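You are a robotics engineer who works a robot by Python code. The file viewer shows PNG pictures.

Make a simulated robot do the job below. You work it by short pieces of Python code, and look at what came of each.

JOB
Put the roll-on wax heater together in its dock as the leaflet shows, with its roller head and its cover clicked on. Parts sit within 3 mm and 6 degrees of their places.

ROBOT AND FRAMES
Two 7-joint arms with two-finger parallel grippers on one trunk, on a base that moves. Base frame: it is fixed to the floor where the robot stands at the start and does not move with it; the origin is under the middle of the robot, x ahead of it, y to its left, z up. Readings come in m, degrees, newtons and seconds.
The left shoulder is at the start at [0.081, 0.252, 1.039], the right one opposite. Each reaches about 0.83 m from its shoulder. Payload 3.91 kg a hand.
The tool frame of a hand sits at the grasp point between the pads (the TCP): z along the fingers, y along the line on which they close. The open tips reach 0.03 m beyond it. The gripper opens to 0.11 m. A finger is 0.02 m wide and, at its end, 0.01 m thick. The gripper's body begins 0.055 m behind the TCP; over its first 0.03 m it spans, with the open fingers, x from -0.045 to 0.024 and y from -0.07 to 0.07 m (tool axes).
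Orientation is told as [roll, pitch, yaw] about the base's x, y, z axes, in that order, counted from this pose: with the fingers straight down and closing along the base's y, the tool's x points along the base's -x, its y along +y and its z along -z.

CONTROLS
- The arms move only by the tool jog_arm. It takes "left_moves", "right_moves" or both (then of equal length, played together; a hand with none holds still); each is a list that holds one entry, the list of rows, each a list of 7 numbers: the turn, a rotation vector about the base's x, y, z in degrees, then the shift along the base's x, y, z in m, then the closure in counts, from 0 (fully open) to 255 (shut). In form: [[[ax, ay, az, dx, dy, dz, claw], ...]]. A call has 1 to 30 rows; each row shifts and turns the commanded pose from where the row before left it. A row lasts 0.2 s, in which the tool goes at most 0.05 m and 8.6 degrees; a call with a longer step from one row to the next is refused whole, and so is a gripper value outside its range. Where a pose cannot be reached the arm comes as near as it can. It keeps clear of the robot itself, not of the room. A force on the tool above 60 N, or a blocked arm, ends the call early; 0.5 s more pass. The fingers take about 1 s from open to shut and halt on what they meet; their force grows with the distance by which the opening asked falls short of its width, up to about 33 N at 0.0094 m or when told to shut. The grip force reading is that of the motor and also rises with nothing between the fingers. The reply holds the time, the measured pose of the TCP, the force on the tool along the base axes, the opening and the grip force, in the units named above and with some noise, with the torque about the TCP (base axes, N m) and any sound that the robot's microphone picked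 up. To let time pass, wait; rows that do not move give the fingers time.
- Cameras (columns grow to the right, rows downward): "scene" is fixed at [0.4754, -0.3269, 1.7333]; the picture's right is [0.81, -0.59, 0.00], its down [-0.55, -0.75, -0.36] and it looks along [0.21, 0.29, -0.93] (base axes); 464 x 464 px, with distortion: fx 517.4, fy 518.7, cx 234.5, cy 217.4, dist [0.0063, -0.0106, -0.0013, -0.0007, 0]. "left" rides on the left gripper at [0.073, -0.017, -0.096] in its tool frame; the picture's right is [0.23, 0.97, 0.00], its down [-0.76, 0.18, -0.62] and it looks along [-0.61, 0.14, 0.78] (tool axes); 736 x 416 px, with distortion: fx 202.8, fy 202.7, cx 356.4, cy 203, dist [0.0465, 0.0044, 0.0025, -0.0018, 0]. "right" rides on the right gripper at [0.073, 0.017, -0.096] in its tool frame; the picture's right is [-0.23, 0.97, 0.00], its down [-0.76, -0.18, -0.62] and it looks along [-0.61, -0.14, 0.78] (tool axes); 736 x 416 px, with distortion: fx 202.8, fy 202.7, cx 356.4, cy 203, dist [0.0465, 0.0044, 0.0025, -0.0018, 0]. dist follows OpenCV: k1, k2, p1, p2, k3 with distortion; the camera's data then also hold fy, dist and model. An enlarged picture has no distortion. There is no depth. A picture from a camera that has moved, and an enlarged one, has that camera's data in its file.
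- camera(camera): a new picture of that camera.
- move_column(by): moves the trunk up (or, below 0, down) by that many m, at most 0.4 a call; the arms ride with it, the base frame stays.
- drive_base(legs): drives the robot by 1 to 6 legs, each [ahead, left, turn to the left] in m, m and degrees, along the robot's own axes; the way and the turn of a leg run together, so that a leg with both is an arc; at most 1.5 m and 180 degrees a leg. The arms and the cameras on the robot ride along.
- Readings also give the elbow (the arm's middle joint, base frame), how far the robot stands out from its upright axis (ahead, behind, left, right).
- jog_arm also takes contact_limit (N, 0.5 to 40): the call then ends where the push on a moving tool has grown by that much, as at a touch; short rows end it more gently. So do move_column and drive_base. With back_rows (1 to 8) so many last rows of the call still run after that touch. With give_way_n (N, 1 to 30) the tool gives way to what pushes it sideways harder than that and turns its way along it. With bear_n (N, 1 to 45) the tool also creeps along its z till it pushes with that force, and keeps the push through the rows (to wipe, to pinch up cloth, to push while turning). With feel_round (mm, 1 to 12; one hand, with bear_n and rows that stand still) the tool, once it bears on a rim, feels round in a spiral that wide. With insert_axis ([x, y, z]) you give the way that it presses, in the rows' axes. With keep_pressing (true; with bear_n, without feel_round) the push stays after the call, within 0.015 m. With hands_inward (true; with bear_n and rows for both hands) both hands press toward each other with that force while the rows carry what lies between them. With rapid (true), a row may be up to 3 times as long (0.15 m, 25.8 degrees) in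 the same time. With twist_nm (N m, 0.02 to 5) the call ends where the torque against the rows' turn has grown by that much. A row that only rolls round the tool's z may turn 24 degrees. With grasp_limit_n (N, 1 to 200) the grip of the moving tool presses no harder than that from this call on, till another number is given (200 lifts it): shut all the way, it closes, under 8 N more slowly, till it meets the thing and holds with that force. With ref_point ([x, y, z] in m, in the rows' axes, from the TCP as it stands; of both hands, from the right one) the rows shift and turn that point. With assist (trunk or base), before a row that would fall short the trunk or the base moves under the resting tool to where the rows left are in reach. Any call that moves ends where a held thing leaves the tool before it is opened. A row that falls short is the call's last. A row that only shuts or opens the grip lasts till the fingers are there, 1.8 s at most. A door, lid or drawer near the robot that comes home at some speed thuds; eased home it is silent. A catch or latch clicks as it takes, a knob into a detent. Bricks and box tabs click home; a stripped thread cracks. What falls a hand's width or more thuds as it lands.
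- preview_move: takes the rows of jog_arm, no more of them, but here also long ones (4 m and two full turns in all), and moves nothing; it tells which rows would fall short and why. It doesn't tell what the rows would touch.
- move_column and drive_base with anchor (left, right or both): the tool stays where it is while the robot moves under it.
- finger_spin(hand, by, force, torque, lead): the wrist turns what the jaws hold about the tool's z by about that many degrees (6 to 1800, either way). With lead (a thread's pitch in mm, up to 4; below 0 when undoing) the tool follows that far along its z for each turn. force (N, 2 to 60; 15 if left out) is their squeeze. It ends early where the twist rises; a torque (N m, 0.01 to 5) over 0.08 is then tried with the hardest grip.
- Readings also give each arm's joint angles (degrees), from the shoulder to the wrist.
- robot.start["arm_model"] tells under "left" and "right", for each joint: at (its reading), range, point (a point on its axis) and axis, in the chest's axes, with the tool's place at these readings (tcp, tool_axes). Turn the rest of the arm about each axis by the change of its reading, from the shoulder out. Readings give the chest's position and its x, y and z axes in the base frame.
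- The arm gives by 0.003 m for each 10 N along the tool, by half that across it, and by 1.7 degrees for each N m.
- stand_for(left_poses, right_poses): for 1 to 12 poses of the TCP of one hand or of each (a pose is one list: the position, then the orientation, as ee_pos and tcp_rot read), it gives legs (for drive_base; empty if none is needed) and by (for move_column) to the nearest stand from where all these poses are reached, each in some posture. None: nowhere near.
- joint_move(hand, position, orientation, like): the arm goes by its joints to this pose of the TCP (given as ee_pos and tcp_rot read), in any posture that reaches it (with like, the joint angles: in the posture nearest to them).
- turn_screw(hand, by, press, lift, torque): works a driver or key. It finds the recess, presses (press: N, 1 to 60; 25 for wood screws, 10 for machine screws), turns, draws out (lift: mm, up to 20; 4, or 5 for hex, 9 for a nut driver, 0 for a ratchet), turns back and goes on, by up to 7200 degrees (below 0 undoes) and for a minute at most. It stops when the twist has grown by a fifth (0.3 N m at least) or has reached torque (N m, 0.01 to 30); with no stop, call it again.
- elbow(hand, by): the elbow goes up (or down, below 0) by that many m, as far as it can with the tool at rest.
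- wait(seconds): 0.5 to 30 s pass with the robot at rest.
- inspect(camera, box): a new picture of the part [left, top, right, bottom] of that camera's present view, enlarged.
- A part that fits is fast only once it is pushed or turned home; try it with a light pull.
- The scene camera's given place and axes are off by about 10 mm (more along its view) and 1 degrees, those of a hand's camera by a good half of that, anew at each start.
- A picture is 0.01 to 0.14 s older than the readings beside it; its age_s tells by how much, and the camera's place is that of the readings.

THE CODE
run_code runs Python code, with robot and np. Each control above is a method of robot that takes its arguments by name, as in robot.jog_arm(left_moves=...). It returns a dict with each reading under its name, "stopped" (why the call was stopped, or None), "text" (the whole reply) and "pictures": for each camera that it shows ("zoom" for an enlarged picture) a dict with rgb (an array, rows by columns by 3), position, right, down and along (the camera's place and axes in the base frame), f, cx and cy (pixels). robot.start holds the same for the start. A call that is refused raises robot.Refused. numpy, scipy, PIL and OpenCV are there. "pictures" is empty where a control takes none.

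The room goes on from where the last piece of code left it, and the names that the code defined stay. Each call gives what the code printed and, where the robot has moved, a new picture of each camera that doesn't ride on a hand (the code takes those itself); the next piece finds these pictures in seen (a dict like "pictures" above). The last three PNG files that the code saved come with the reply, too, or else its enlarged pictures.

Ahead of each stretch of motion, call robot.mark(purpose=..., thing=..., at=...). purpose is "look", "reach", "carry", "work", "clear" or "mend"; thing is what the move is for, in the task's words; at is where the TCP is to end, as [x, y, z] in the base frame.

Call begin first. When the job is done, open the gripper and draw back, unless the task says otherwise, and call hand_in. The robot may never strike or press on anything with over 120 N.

Request:
begin()

```text
The code runs in /workdir/runs/start0.
time_s: 0.0
left_ee_pos: [0.416, 0.1196, 1.1548]
left_tcp_rot: [-0.1, 0.1, 0.1]
left_wrist_force: [-0.2, 0.0, 0.5]
left_moment: [0.04, 0.0, -0.03]
left_opening: 0.11
left_grip_force: 0.2
left_joint angles: [153.4, 27.8, -73.0, 96.1, 122.7, -115.2, 80.0]
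left_elbow: [0.3423, 0.3826, 1.2001]
right_ee_pos: [0.401, -0.1611, 1.1989]
right_tcp_rot: [0.0, 0.1, 0.0]
right_wrist_force: [0.0, 0.1, -0.4]
right_moment: [0.02, 0.0, -0.02]
right_opening: 0.1098
right_grip_force: 0.1
right_joint angles: [166.0, 33.4, -82.9, 93.5, -49.3, 115.2, -108.1]
right_elbow: [0.2923, -0.409, 1.2413]
trunk travel left (down, up): [-0.3, 0.214]
robot x, y, heading: [-0.0013, -0.0007, 0.1]
stands out: [0.462, 0.316, 0.454, 0.48]
chest position: [0.064, -0.001, 1.0498]
chest axes: [[0.8328, 0.0, -0.5536], [0.0, 1.0, 0.0], [0.5536, 0.0, 0.8328]]
at 0 s; pictures: scene
```

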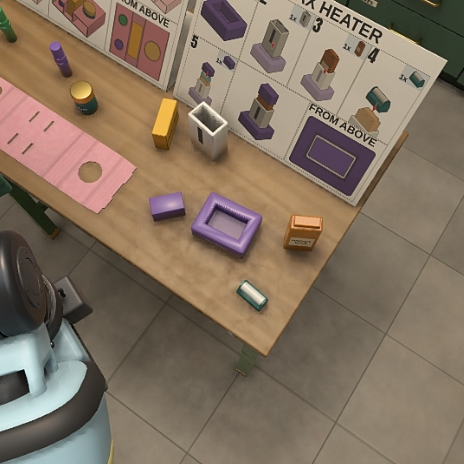

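```python
from PIL import Image
import cv2, json
print(robot.start.keys())
print({k:v for k,v in robot.start.items() if k not in ('pictures','text')})
def save(p,name,scale=1):
    im=Image.fromarray(p['rgb'])
    if scale!=1: im=im.resize((int(im.width*scale),int(im.height*scale)),Image.LANCZOS)
    im.save(name)
r=robot.inspect(camera='scene',box=[170,0,450,210]); z=r['pictures']['zoom']; save(z,'a.png'); print({k:v for k,v in z.items() if k!='rgb'}, z['rgb'].shape)
r=robot.inspect(camera='scene',box=[135,160,335,330]); z=r['pictures']['zoom']; save(z,'b.png')
r=robot.inspect(camera='scene',box=[140,80,250,175]); z=r['pictures']['zoom']; save(z,'c.png')
```

```text
dict_keys(['stopped', 'text', 'time_s', 'left_ee_pos', 'left_tcp_rot', 'left_wrist_force', 'left_moment', 'left_opening', 'left_grip_force', 'left_joint angles', 'left_elbow', 'right_ee_pos', 'right_tcp_rot', 'right_wrist_force', 'right_moment', 'right_opening', 'right_grip_force', 'right_joint angles', 'right_elbow', 'trunk travel left (down, up)', 'robot x, y, heading', 'stands out', 'chest position', 'chest axes', 'pictures', 'arm_model'])
{'stopped': None, 'time_s': 0.0, 'left_ee_pos': [0.416, 0.1196, 1.1548], 'left_tcp_rot': [-0.1, 0.1, 0.1], 'left_wrist_force': [-0.2, 0.0, 0.5], 'left_moment': [0.04, 0.0, -0.03], 'left_opening': 0.11, 'left_grip_force': 0.2, 'left_joint angles': [153.4, 27.8, -73.0, 96.1, 122.7, -115.2, 80.0], 'left_elbow': [0.3423, 0.3826, 1.2001], 'right_ee_pos': [0.401, -0.1611, 1.1989], 'right_tcp_rot': [0.0, 0.1, 0.0], 'right_wrist_force': [0.0, 0.1, -0.4], 'right_moment': [0.02, 0.0, -0.02], 'right_opening': 0.1098, 'right_grip_force': 0.1, 'right_joint angles': [166.0, 33.4, -82.9, 93.5, -49.3, 115.2, -108.1], 'right_elbow': [0.2923, -0.409, 1.2413], 'trunk travel left (down, up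)': [-0.3, 0.214], 'robot x, y, heading': [-0.0013, -0.0007, 0.1], 'stands out': [0.462, 0.316, 0.454, 0.48], 'chest position': [0.064, -0.001, 1.0498], 'chest axes': [[0.8328, 0.0, -0.5536], [0.0, 1.0, 0.0], [0.5536, 0.0, 0.8328]], 'arm_model': {'left': {'at': [153.44, 27.81, -73.0, 96.13, 122.67, -115.17, 80.02], 'range': [[-66.0, 170.0], [-23.0, 147.0], [-147.0, 147.0], [2.0, 144.0], [-164.0, 164.0], [-115.0, 115.0], [-172.0, 172.0]], 'point': [[0.02, 0.182, 0.0], [0.02, 0.252, 0.0], [0.0595, 0.2986, 0.079], [0.1498, 0.3819, 0.2792], [0.1512, 0.3055, 0.348], [0.1295, 0.1194, 0.4404], [0.1599, 0.1194, 0.3945]], 'axis': [[0.0, -1.0, 0.0], [-0.8944, 0.0, 0.4472], [-0.3956, -0.4666, -0.7911], [0.9164, -0.2585, -0.3057], [0.1038, 0.8908, -0.4423], [-0.8202, -0.1749, -0.5447], [-0.5533, 0.0007, 0.833]], 'slides': [False, False, False, False, False, False, False], 'tcp': [0.2346, 0.1193, 0.2821], 'tool_axes': [[-0.833, -0.0016, -0.5533], [-0.0009, 1.0, -0.0014], [0.5533, -0.0007, -0.833]]}, 'right': {'at': [166.03, 33.43, -82.86, 93.5, -49.31, 115.16, -108.12], 'range': [[-66.0, 170.0], [-23.0, 147.0], [-147.0, 147.0], [2.0, 144.0], [-164.0, 164.0], [-115.0, 115.0], [-172.0, 172.0]], 'point': [[0.02, -0.182, 0.0], [0.02, -0.252, 0.0], [0.0401, -0.307, 0.0809], [0.0874, -0.4105, 0.2863], [0.0933, -0.3409, 0.3618], [0.0931, -0.1612, 0.4683], [0.1236, -0.1612, 0.4225]], 'axis': [[0.0, -1.0, 0.0], [0.9704, 0.0, -0.2413], [0.2014, -0.5509, 0.8099], [-0.9794, -0.1037, 0.1731], [-0.001, 0.8602, 0.5099], [-0.7915, 0.311, -0.5261], [0.5536, 0.0, -0.8328]], 'slides': [False, False, False, False, False, False, False], 'tcp': [0.1983, -0.1612, 0.31], 'tool_axes': [[-0.8328, -0.0001, -0.5536], [-0.0001, 1.0, 0.0], [0.5536, 0.0, -0.8328]]}}}
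{'position': array([ 0.4754, -0.3269,  1.7333]), 'right': array([ 0.81  , -0.5865,  0.    ]), 'down': array([-0.5466, -0.7549, -0.3623]), 'along': array([ 0.2125,  0.2935, -0.932 ]), 'f': 857.5, 'cx': 106.7, 'cy': 412.8, 'age_s': 0.068} (464, 464, 3)
at 0 s; pictures: a.png, b.png, c.png
```

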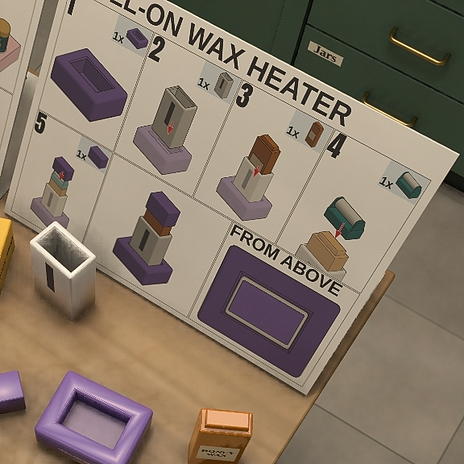

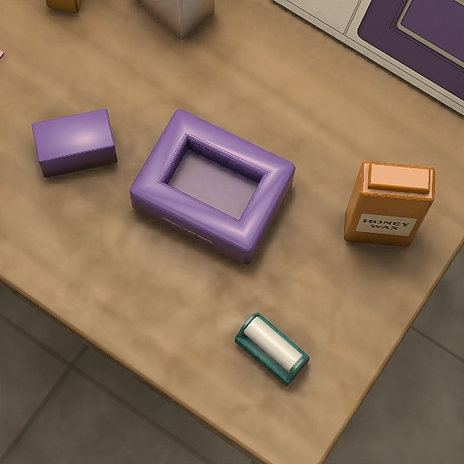

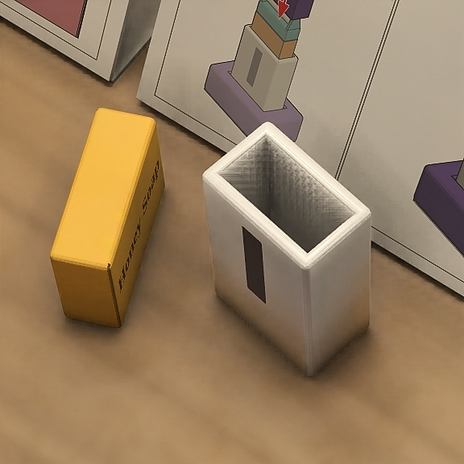

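```python
def zoom(cam,box,name=None,scale=2):
    r=robot.inspect(camera=cam,box=box); z=r['pictures']['zoom']
    if name: save(z,name,scale)
    return z
zoom('scene',[180,0,320,140],'a.png')
zoom('scene',[290,20,430,160],'b.png')
zoom('scene',[225,70,385,210],'c.png')
```

```text
at 0 s; pictures: a.png, b.png, c.png
```

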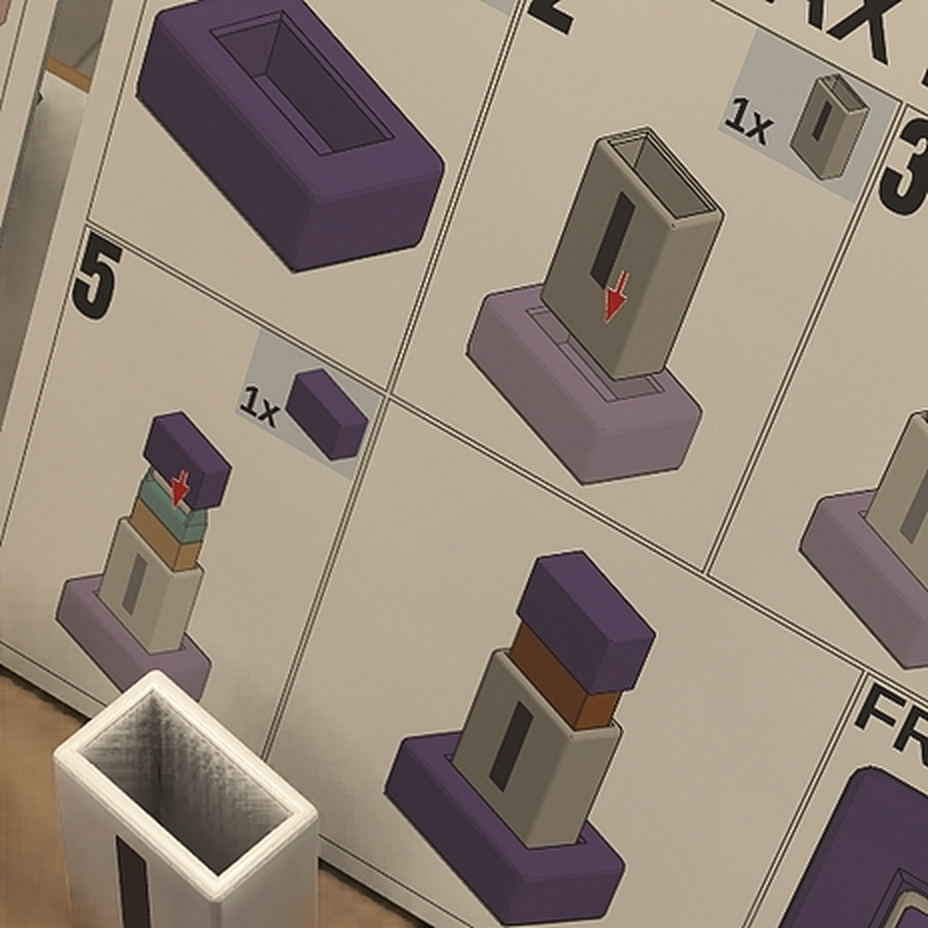

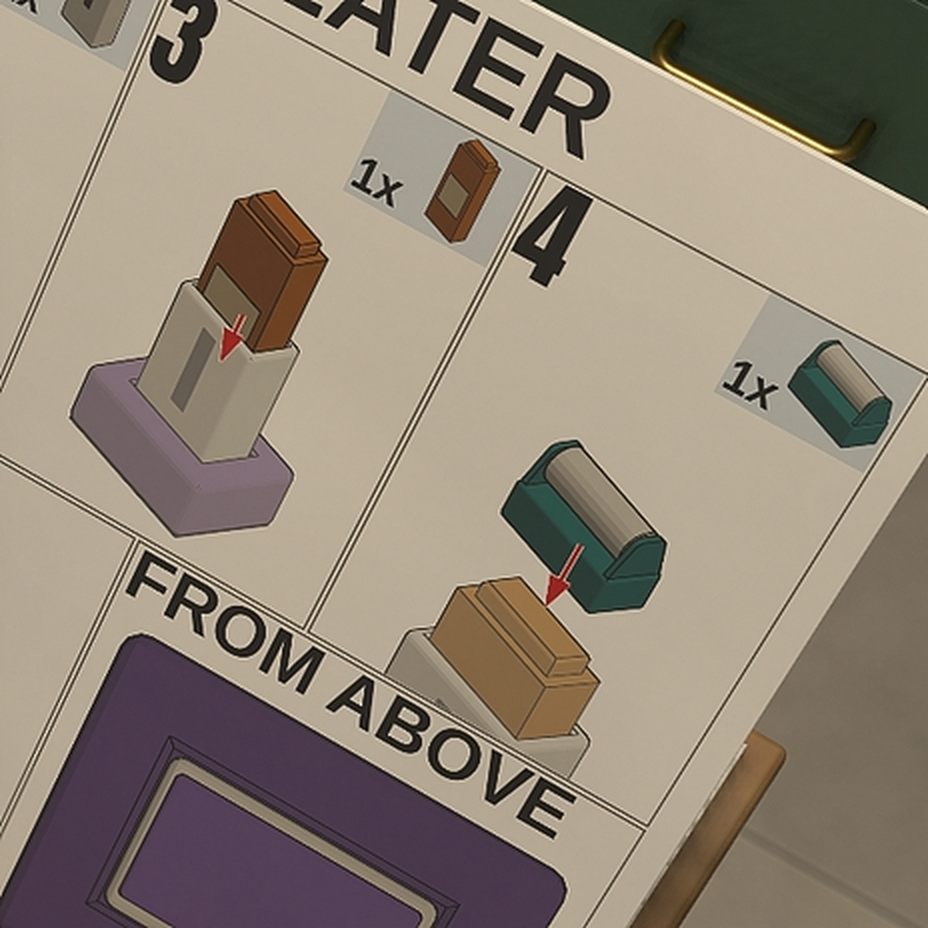

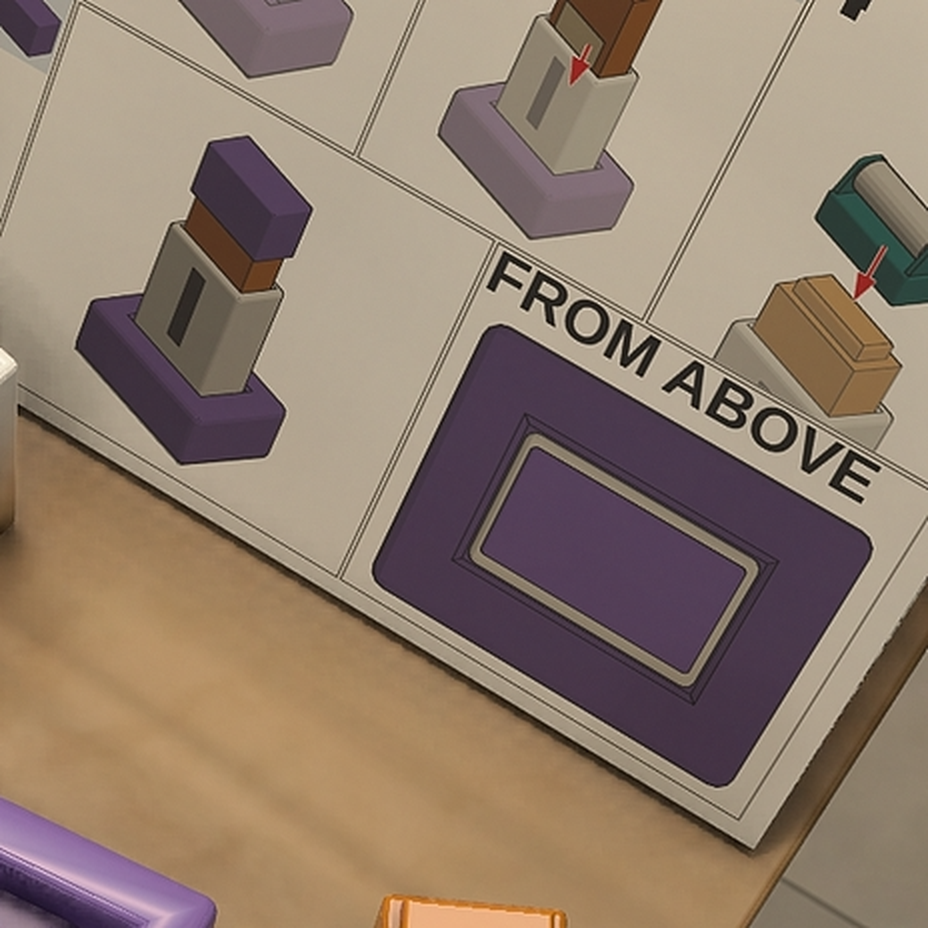

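```python
for c in ['left','right']:
    r=robot.camera(camera=c); p=r['pictures'][c]; save(p,c+'.png',1.5); print({k:v for k,v in p.items() if k!='rgb'})
r=robot.camera(camera='scene'); S0=r['pictures']['scene']; save(S0,'s.png',2); print({k:v for k,v in S0.items() if k!='rgb'})
```

```text
{'position': array([0.3414, 0.1021, 1.2507]), 'right': array([-0.2288,  0.9735, -0.001 ]), 'down': array([0.7615, 0.1796, 0.6229]), 'along': array([ 0.6065,  0.1418, -0.7823]), 'f': 202.8, 'cx': 356.4, 'cy': 203.0, 'fy': 202.7, 'dist': array([ 0.0465,  0.0044,  0.0025, -0.0018,  0.    ]), 'model': 'radial', 'age_s': 0.034}
{'position': array([ 0.3291, -0.1431,  1.2967]), 'right': array([2.269e-01, 9.739e-01, 1.000e-04]), 'down': array([ 0.761 , -0.1774,  0.624 ]), 'along': array([ 0.6077, -0.1414, -0.7815]), 'f': 202.8, 'cx': 356.4, 'cy': 203.0, 'fy': 202.7, 'dist': array([ 0.0465,  0.0044,  0.0025, -0.0018,  0.    ]), 'model': 'radial', 'age_s': 0.049}
{'position': array([ 0.4754, -0.3269,  1.7333]), 'right': array([ 0.81  , -0.5865,  0.    ]), 'down': array([-0.5466, -0.7549, -0.3623]), 'along': array([ 0.2125,  0.2935, -0.932 ]), 'f': 517.4, 'cx': 234.5, 'cy': 217.4, 'fy': 518.7, 'dist': array([ 0.0063, -0.0106, -0.0013, -0.0007,  0.    ]), 'model': 'radial', 'age_s': 0.068}
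at 0 s; pictures: left.png, right.png, s.png
```

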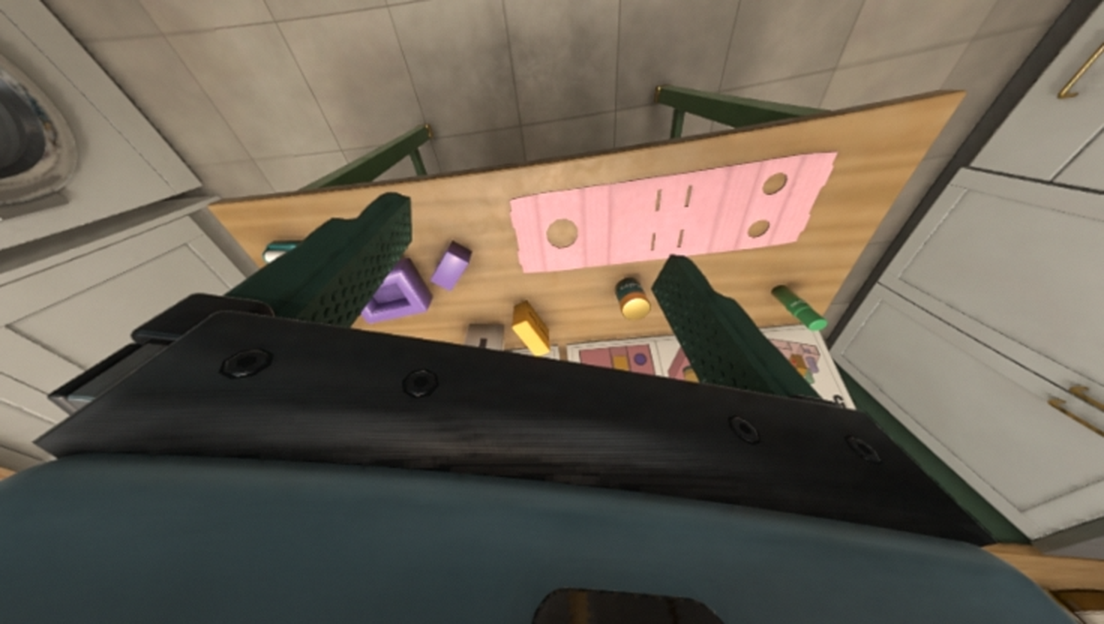

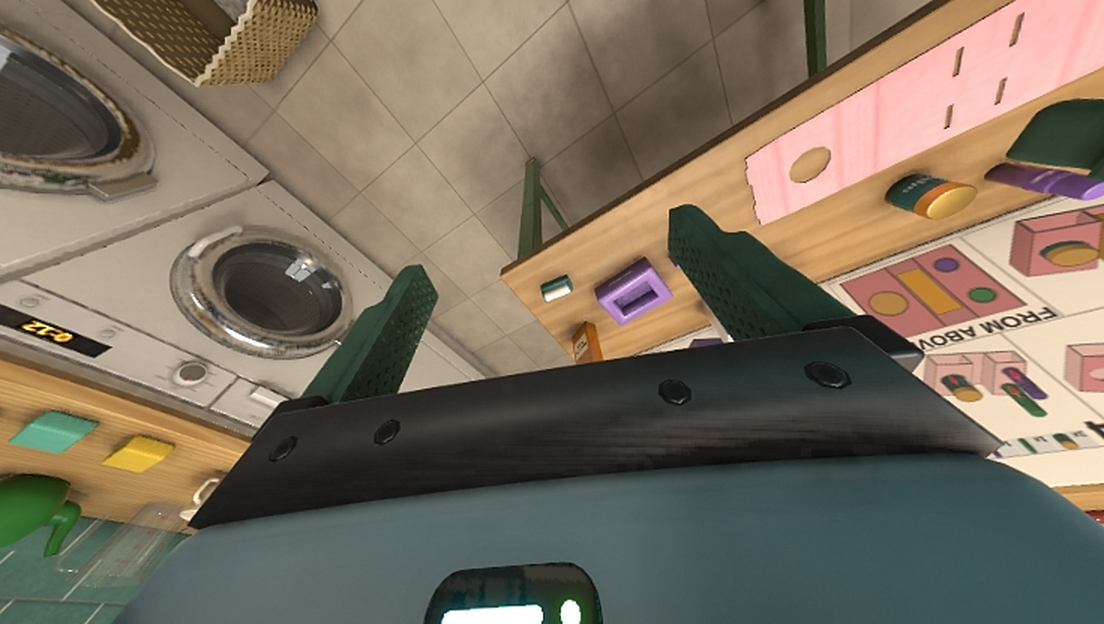

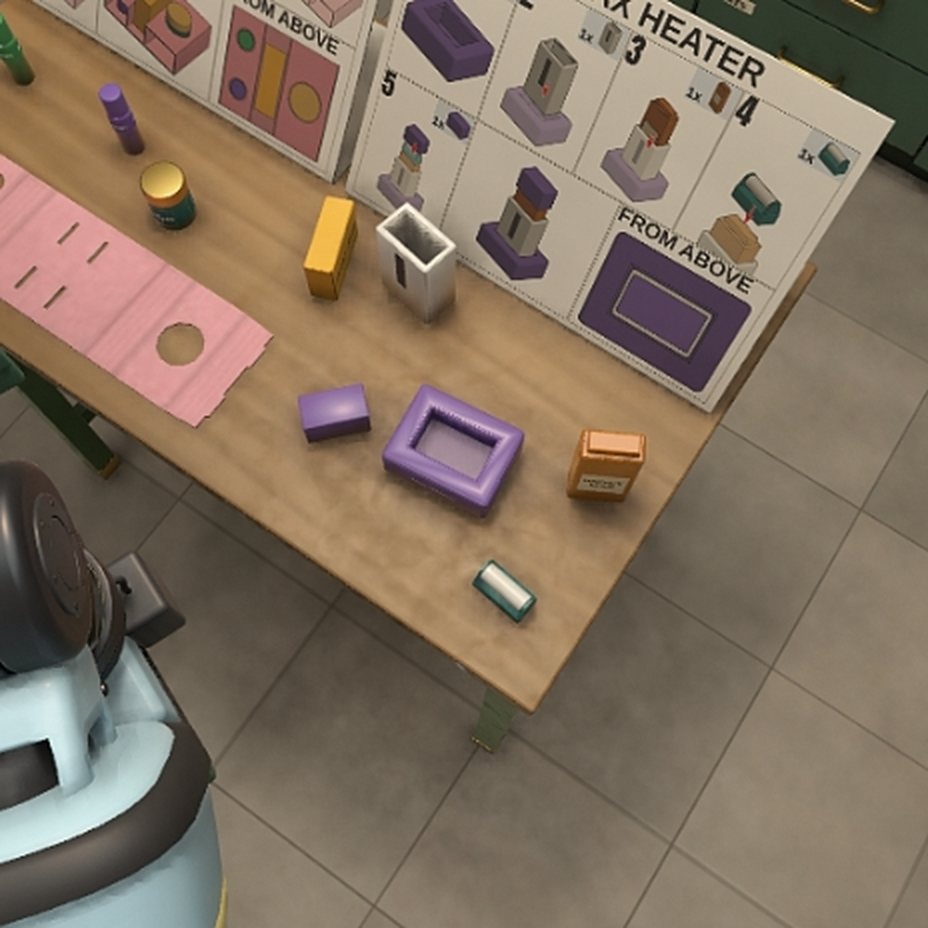

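```python
ZR=zoom('right',[325,150,465,250],'a.png',2); print({k:v for k,v in ZR.items() if k!='rgb'},ZR['rgb'].shape)
ZL=zoom('left',[230,140,380,245],'b.png',2); print({k:v for k,v in ZL.items() if k!='rgb'},ZL['rgb'].shape)
ZS=zoom('scene',[180,180,280,280],'c.png',2); print({k:v for k,v in ZS.items() if k!='rgb'},ZS['rgb'].shape)
```

```text
{'position': array([ 0.3291, -0.1431,  1.2967]), 'right': array([2.269e-01, 9.739e-01, 1.000e-04]), 'down': array([ 0.761 , -0.1774,  0.624 ]), 'along': array([ 0.6077, -0.1414, -0.7815]), 'f': 846.2, 'cx': 209.1, 'cy': 220.9, 'age_s': 0.049} (416, 736, 3)
{'position': array([0.3414, 0.1021, 1.2507]), 'right': array([-0.2288,  0.9735, -0.001 ]), 'down': array([0.7615, 0.1796, 0.6229]), 'along': array([ 0.6065,  0.1418, -0.7823]), 'f': 805.4, 'cx': 566.8, 'cy': 249.7, 'age_s': 0.034} (416, 736, 3)
{'position': array([ 0.4754, -0.3269,  1.7333]), 'right': array([ 0.81  , -0.5865,  0.    ]), 'down': array([-0.5466, -0.7549, -0.3623]), 'along': array([ 0.2125,  0.2935, -0.932 ]), 'f': 2401.1, 'cx': 252.8, 'cy': 173.5, 'age_s': 0.068} (464, 464, 3)
at 0 s; pictures: a.png, b.png, c.png
```

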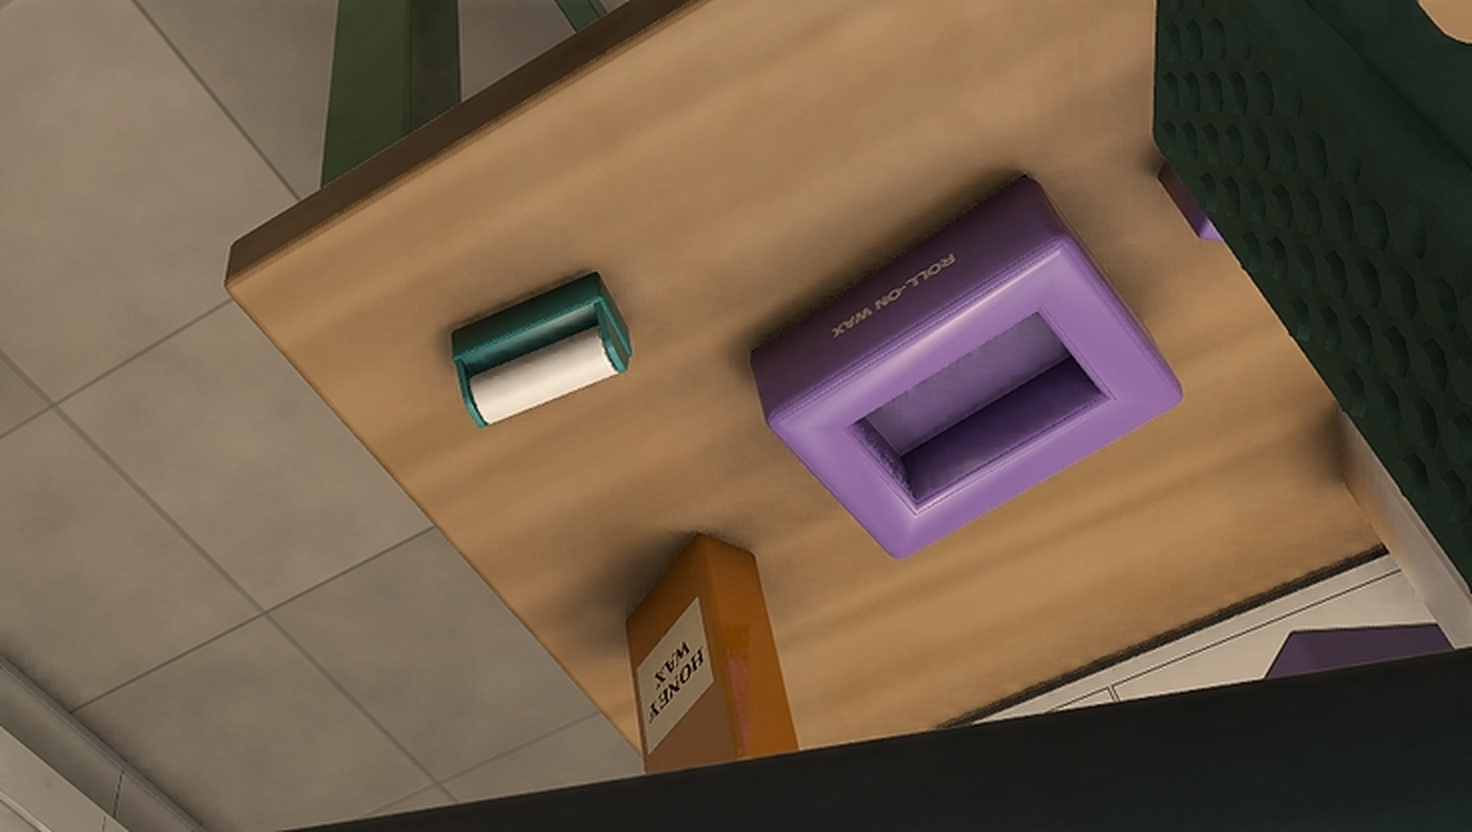

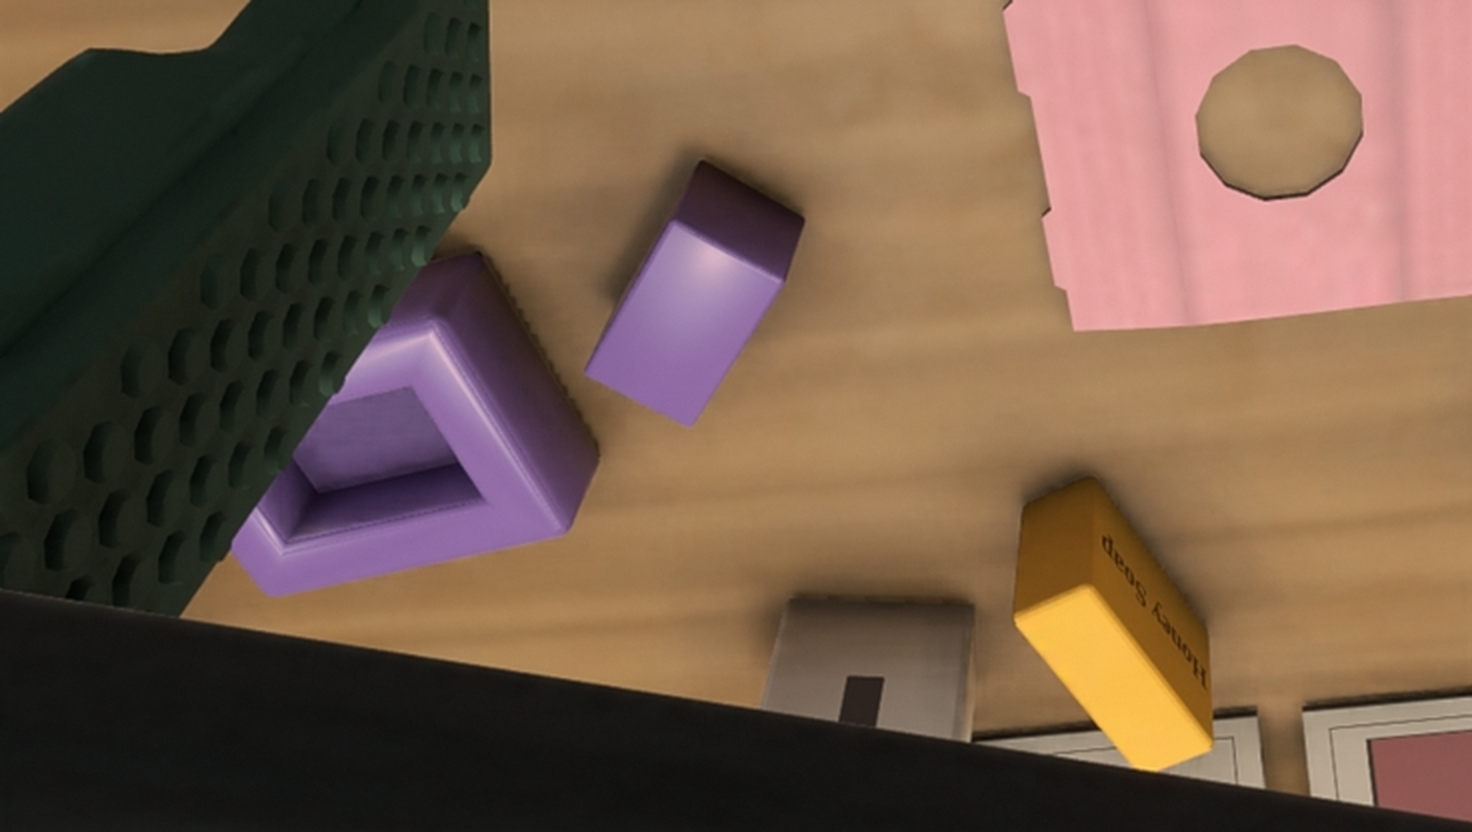

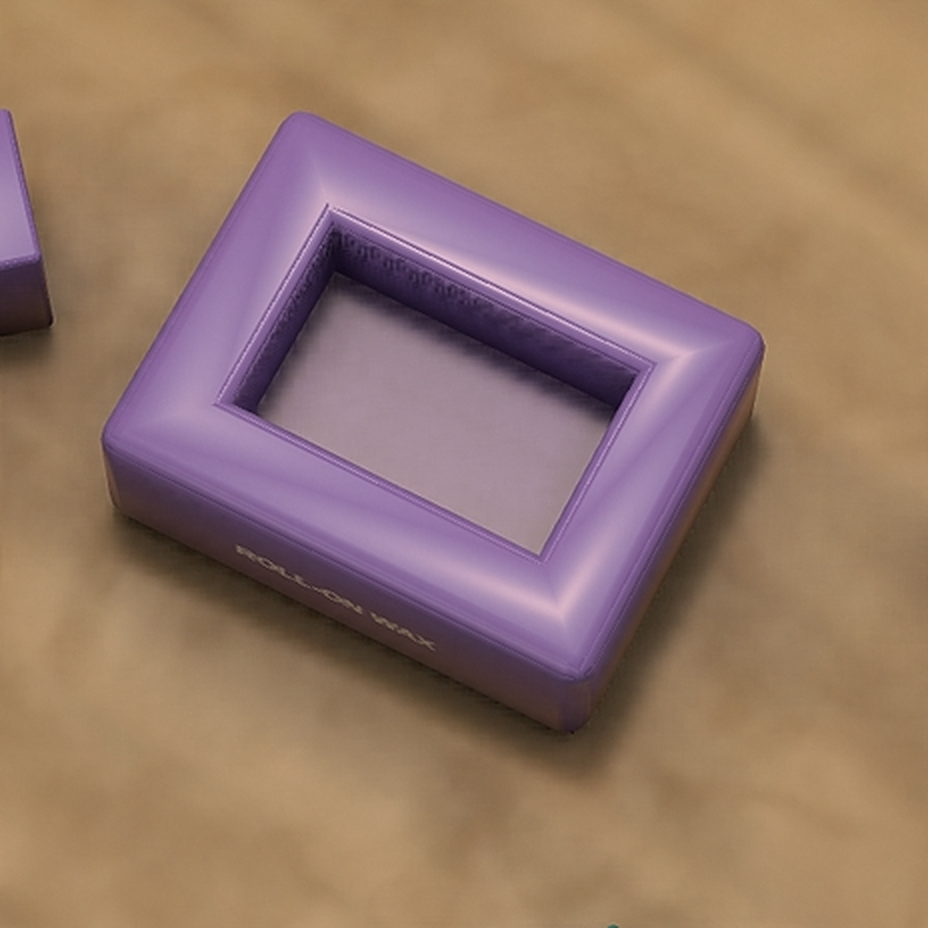

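```python
ZH=zoom('scene',[170,92,247,169],'a.png',2)
ZC=zoom('scene',[265,195,342,272],'b.png',2)
ZRo=zoom('scene',[214,257,291,334],'c.png',2)
```

```text
at 0 s; pictures: a.png, b.png, c.png
```

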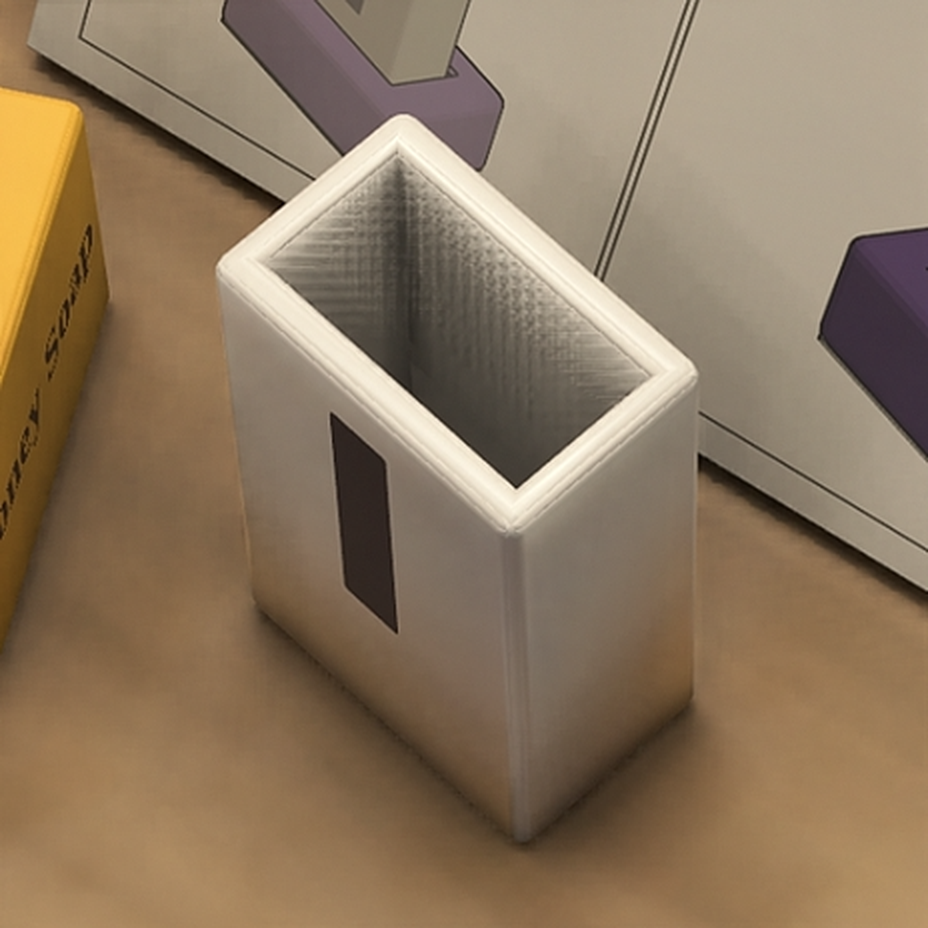

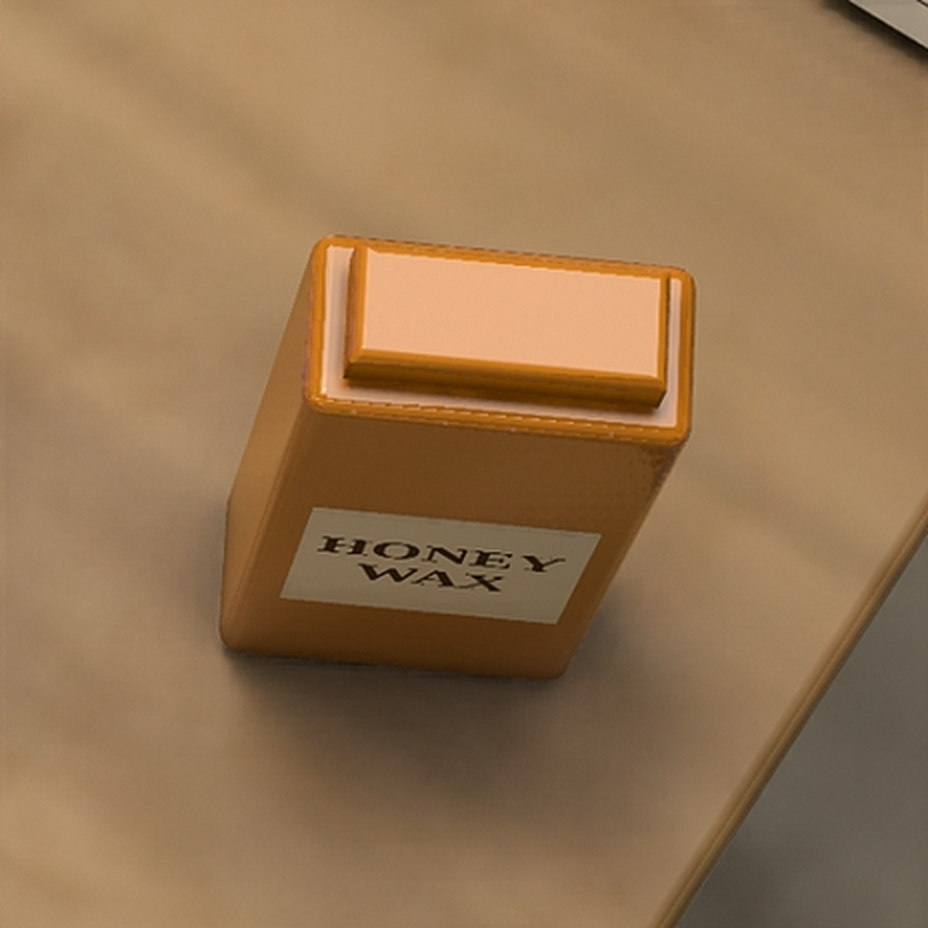

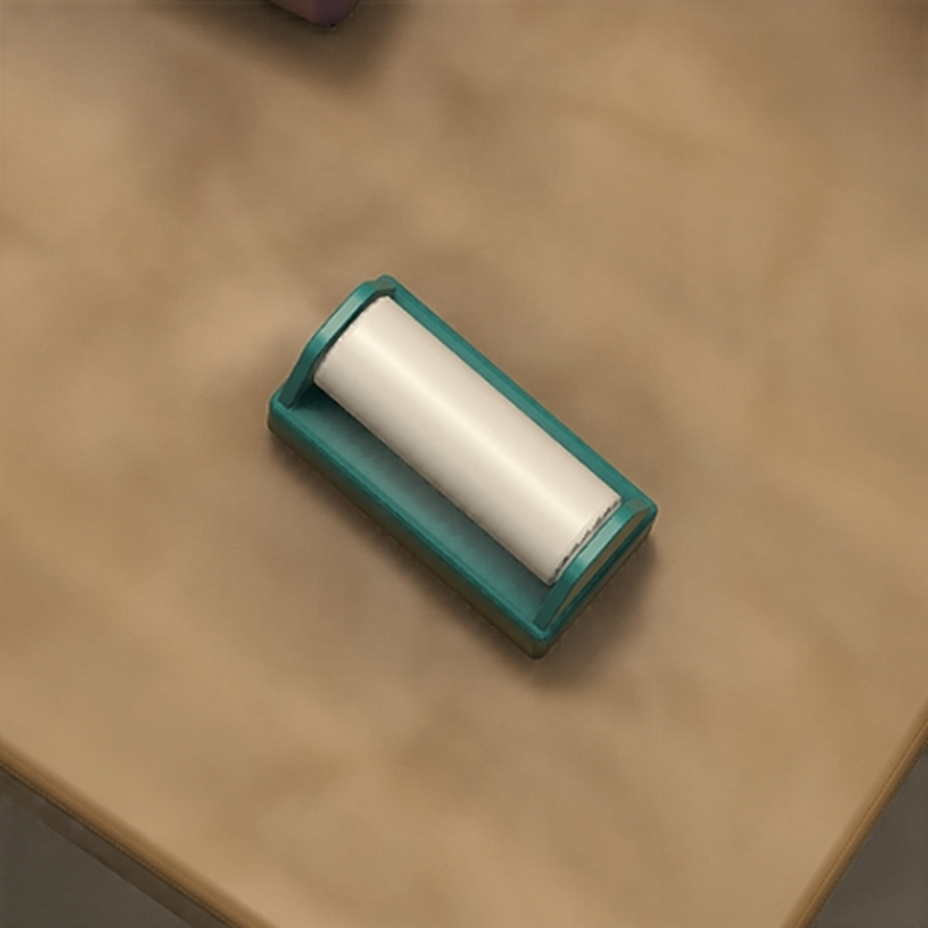

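```python
ZCo=zoom('scene',[129,168,206,245],'a.png',2)
ZT=zoom('scene',[230,300,307,377],'b.png',2)
ZP=zoom('scene',[60,95,190,225],'c.png',2)
```

```text
at 0 s; pictures: a.png, b.png, c.png
```

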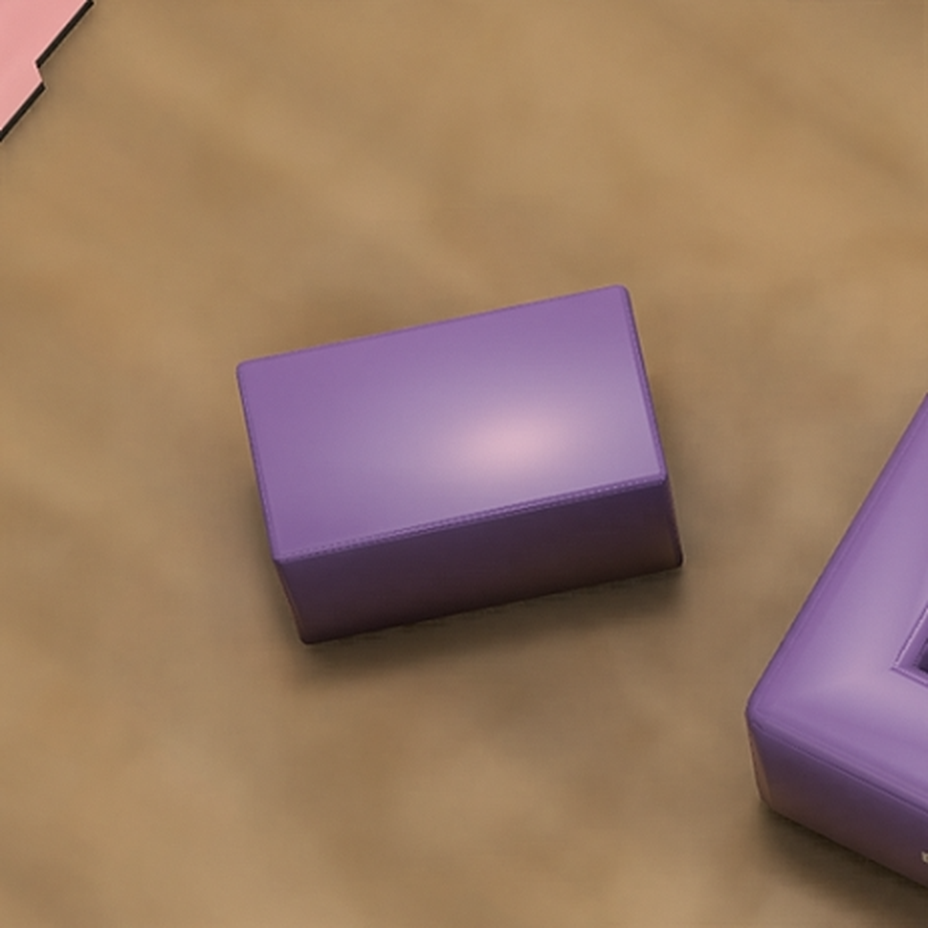

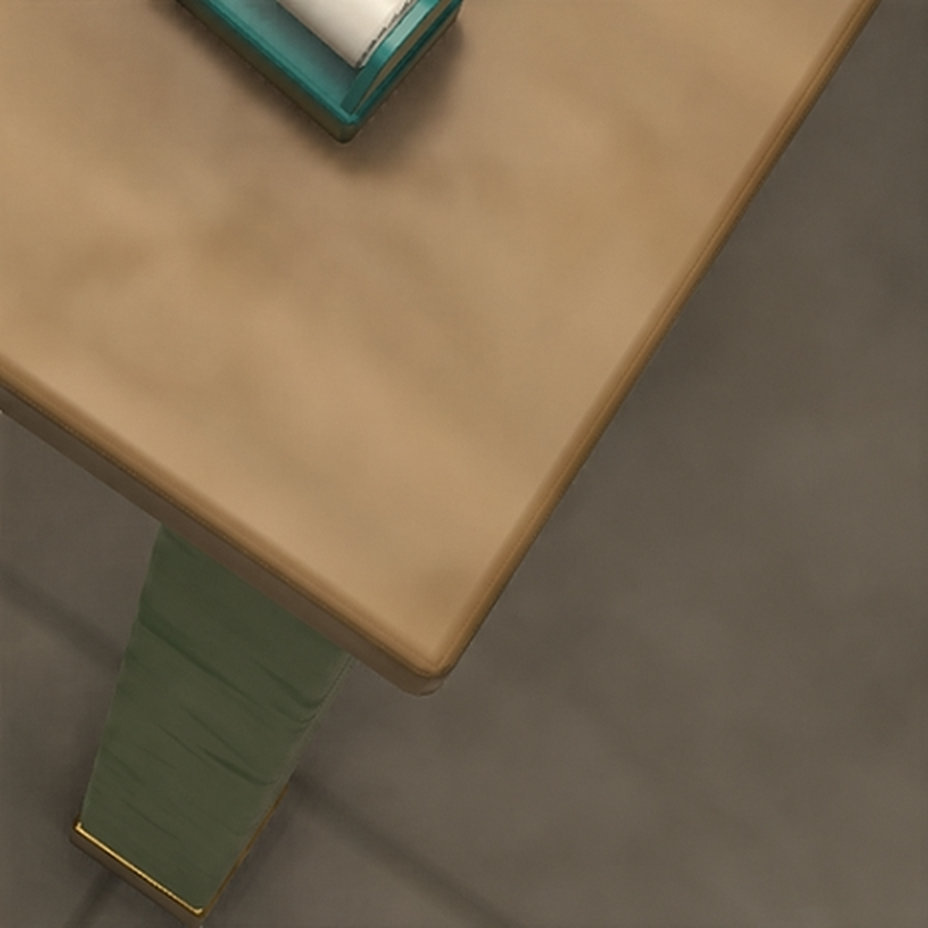

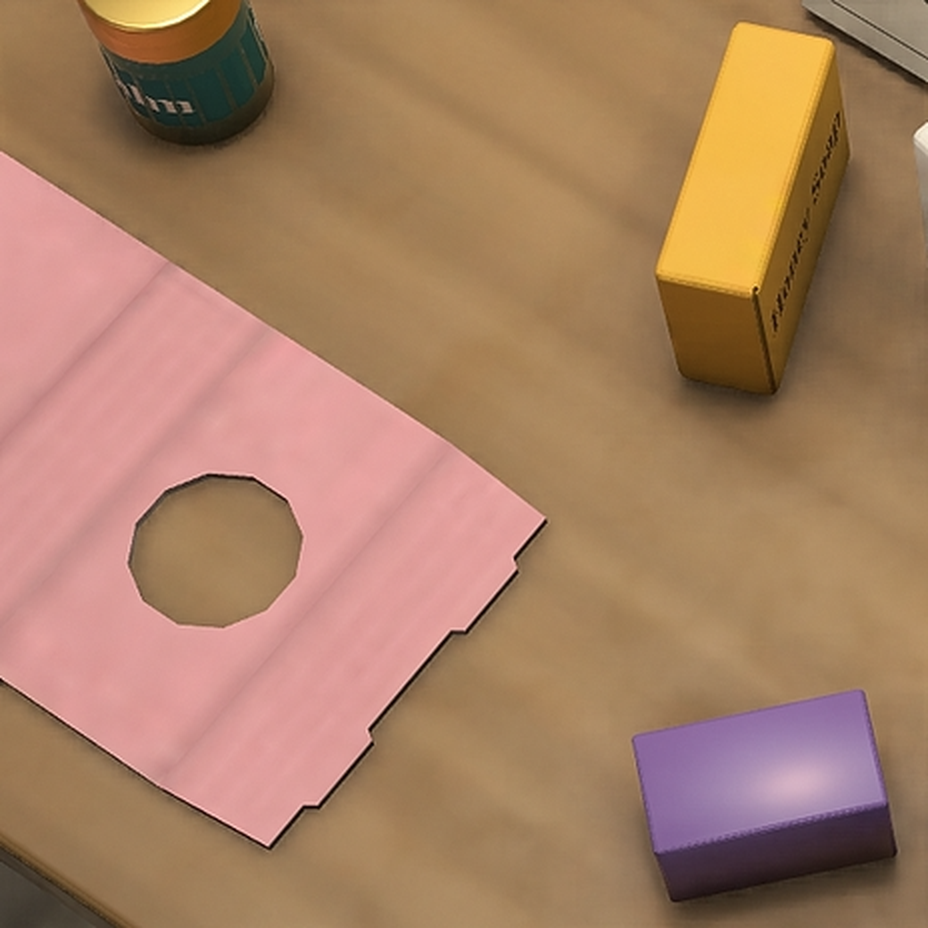

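```python
from scipy.spatial.transform import Rotation as Rot
from scipy.optimize import least_squares
np.set_printoptions(precision=4,suppress=True,linewidth=150)
def ray(p,uv,s=2):
    u=(uv[0]+.5)/s-.5; v=(uv[1]+.5)/s-.5
    if 'dist' in p:
        K=np.array([[p['f'],0,p['cx']],[0,p['fy'],p['cy']],[0,0,1]])
        x,y=cv2.undistortPoints(np.array([[[u,v]]],float),K,np.array(p['dist']))[0,0]
    else:
        x=(u-p['cx'])/p['f']; y=(v-p['cy'])/p['f']
    d=x*p['right']+y*p['down']+p['along']
    return np.array(p['position']),d/np.linalg.norm(d)
def tri(obs):
    A=np.zeros((3,3));b=np.zeros(3);rs=[]
    for p,uv in obs:
        o,d=ray(p,uv); M=np.eye(3)-np.outer(d,d);A+=M;b+=M@o;rs.append((o,M))
    X=np.linalg.solve(A,b)
    return X,[round(np.linalg.norm(M@(X-o))*1000,1) for o,M in rs]
def onz(p,uv,z,s=2):
    o,d=ray(p,uv,s); return o+d*(z-o[2])/d[2]
pts={
'dock_in_FL(near,+y)':[(ZS,(217,404)),(ZR,(1039,310)),(ZL,(412,386))],
'dock_in_BL':[(ZS,(328,205)),(ZR,(1116,400)),(ZL,(490,503))],
'dock_in_BR':[(ZS,(656,364)),(ZR,(916,516)),(ZL,(282,553))],
'dock_in_FR':[(ZS,(543,561)),(ZR,(846,427))],
'dock_floor_BL':[(ZS,(337,271)),(ZR,(1072,357)),(ZL,(458,463))],
'table_corner':[(ZT,(432,678)),(ZR,(228,288))],
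'label_BL':[(ZC,(281,598)),(ZR,(699,597))],
'label_TL':[(ZC,(314,507)),(ZR,(714,682))],
'label_BR':[(ZC,(557,624)),(ZR,(637,672))],
'label_TR':[(ZC,(601,533)),(ZR,(648,756))],
'cover_t1':[(ZCo,(237,364)),(ZL,(785,281))],
'cover_t2':[(ZCo,(627,285)),(ZL,(692,428))],
'cover_t3':[(ZCo,(667,477)),(ZL,(585,373))],
'cover_t4':[(ZCo,(276,560)),(ZL,(674,220))],
'cover_b4':[(ZCo,(303,644)),(ZL,(702,159))],
'win_BL':[(ZH,(346,587)),(ZL,(884,678))],
'win_BR':[(ZH,(398,633)),(ZL,(847,676))],
'pink':[(ZP,(546,519)),(ZL,(1074,331))],
'pinkhole':[(ZP,(215,551)),(ZL,(1279,122))],
}
for k,o in pts.items(): print(k,*tri(o), tri(o[1:])[0] if len(o)>2 else '')
```

```text
dock_in_FL(near,+y) [ 0.6224 -0.0349  0.8982] [np.float64(8.9), np.float64(7.8), np.float64(5.4)] [ 0.6315 -0.0322  0.892 ]
dock_in_BL [ 0.6605 -0.0142  0.898 ] [np.float64(7.6), np.float64(7.7), np.float64(4.6)] [ 0.6664 -0.0112  0.8952]
dock_in_BR [ 0.6933 -0.0742  0.8968] [np.float64(9.9), np.float64(8.4), np.float64(5.0)] [ 0.6998 -0.0709  0.8948]
dock_in_FR [ 0.6452 -0.0988  0.9147] [np.float64(7.4), np.float64(7.4)] 
dock_floor_BL [ 0.6545 -0.0238  0.8877] [np.float64(5.7), np.float64(4.7), np.float64(2.3)] [ 0.6559 -0.0215  0.8886]
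table_corner [ 0.5781 -0.2704  0.8772] [np.float64(12.2), np.float64(12.2)] 
label_BL [ 0.7124 -0.1496  0.9035] [np.float64(9.2), np.float64(9.2)] 
label_TL [ 0.7136 -0.1496  0.9394] [np.float64(8.9), np.float64(8.9)] 
label_BR [ 0.7419 -0.1746  0.903 ] [np.float64(9.9), np.float64(9.9)] 
label_TR [ 0.7434 -0.1745  0.9382] [np.float64(9.4), np.float64(9.4)] 
cover_t1 [0.5685 0.0608 0.8892] [np.float64(3.7), np.float64(3.7)] 
cover_t2 [0.623  0.0395 0.8865] [np.float64(4.4), np.float64(4.4)] 
cover_t3 [0.6108 0.0102 0.8866] [np.float64(4.4), np.float64(4.4)] 
cover_t4 [0.557  0.0317 0.8886] [np.float64(4.2), np.float64(4.2)] 
cover_b4 [0.5562 0.0317 0.8559] [np.float64(4.5), np.float64(4.5)] 
win_BL [0.7056 0.1047 0.8894] [np.float64(3.7), np.float64(3.7)] 
win_BR [0.7075 0.0934 0.8893] [np.float64(3.7), np.float64(3.7)] 
pink [0.5858 0.14   0.8597] [np.float64(2.9), np.float64(2.9)] 
pinkhole [0.5095 0.1788 0.8647] [np.float64(1.6), np.float64(1.6)]
at 0 s; pictures: none, as the robot has not moved
```

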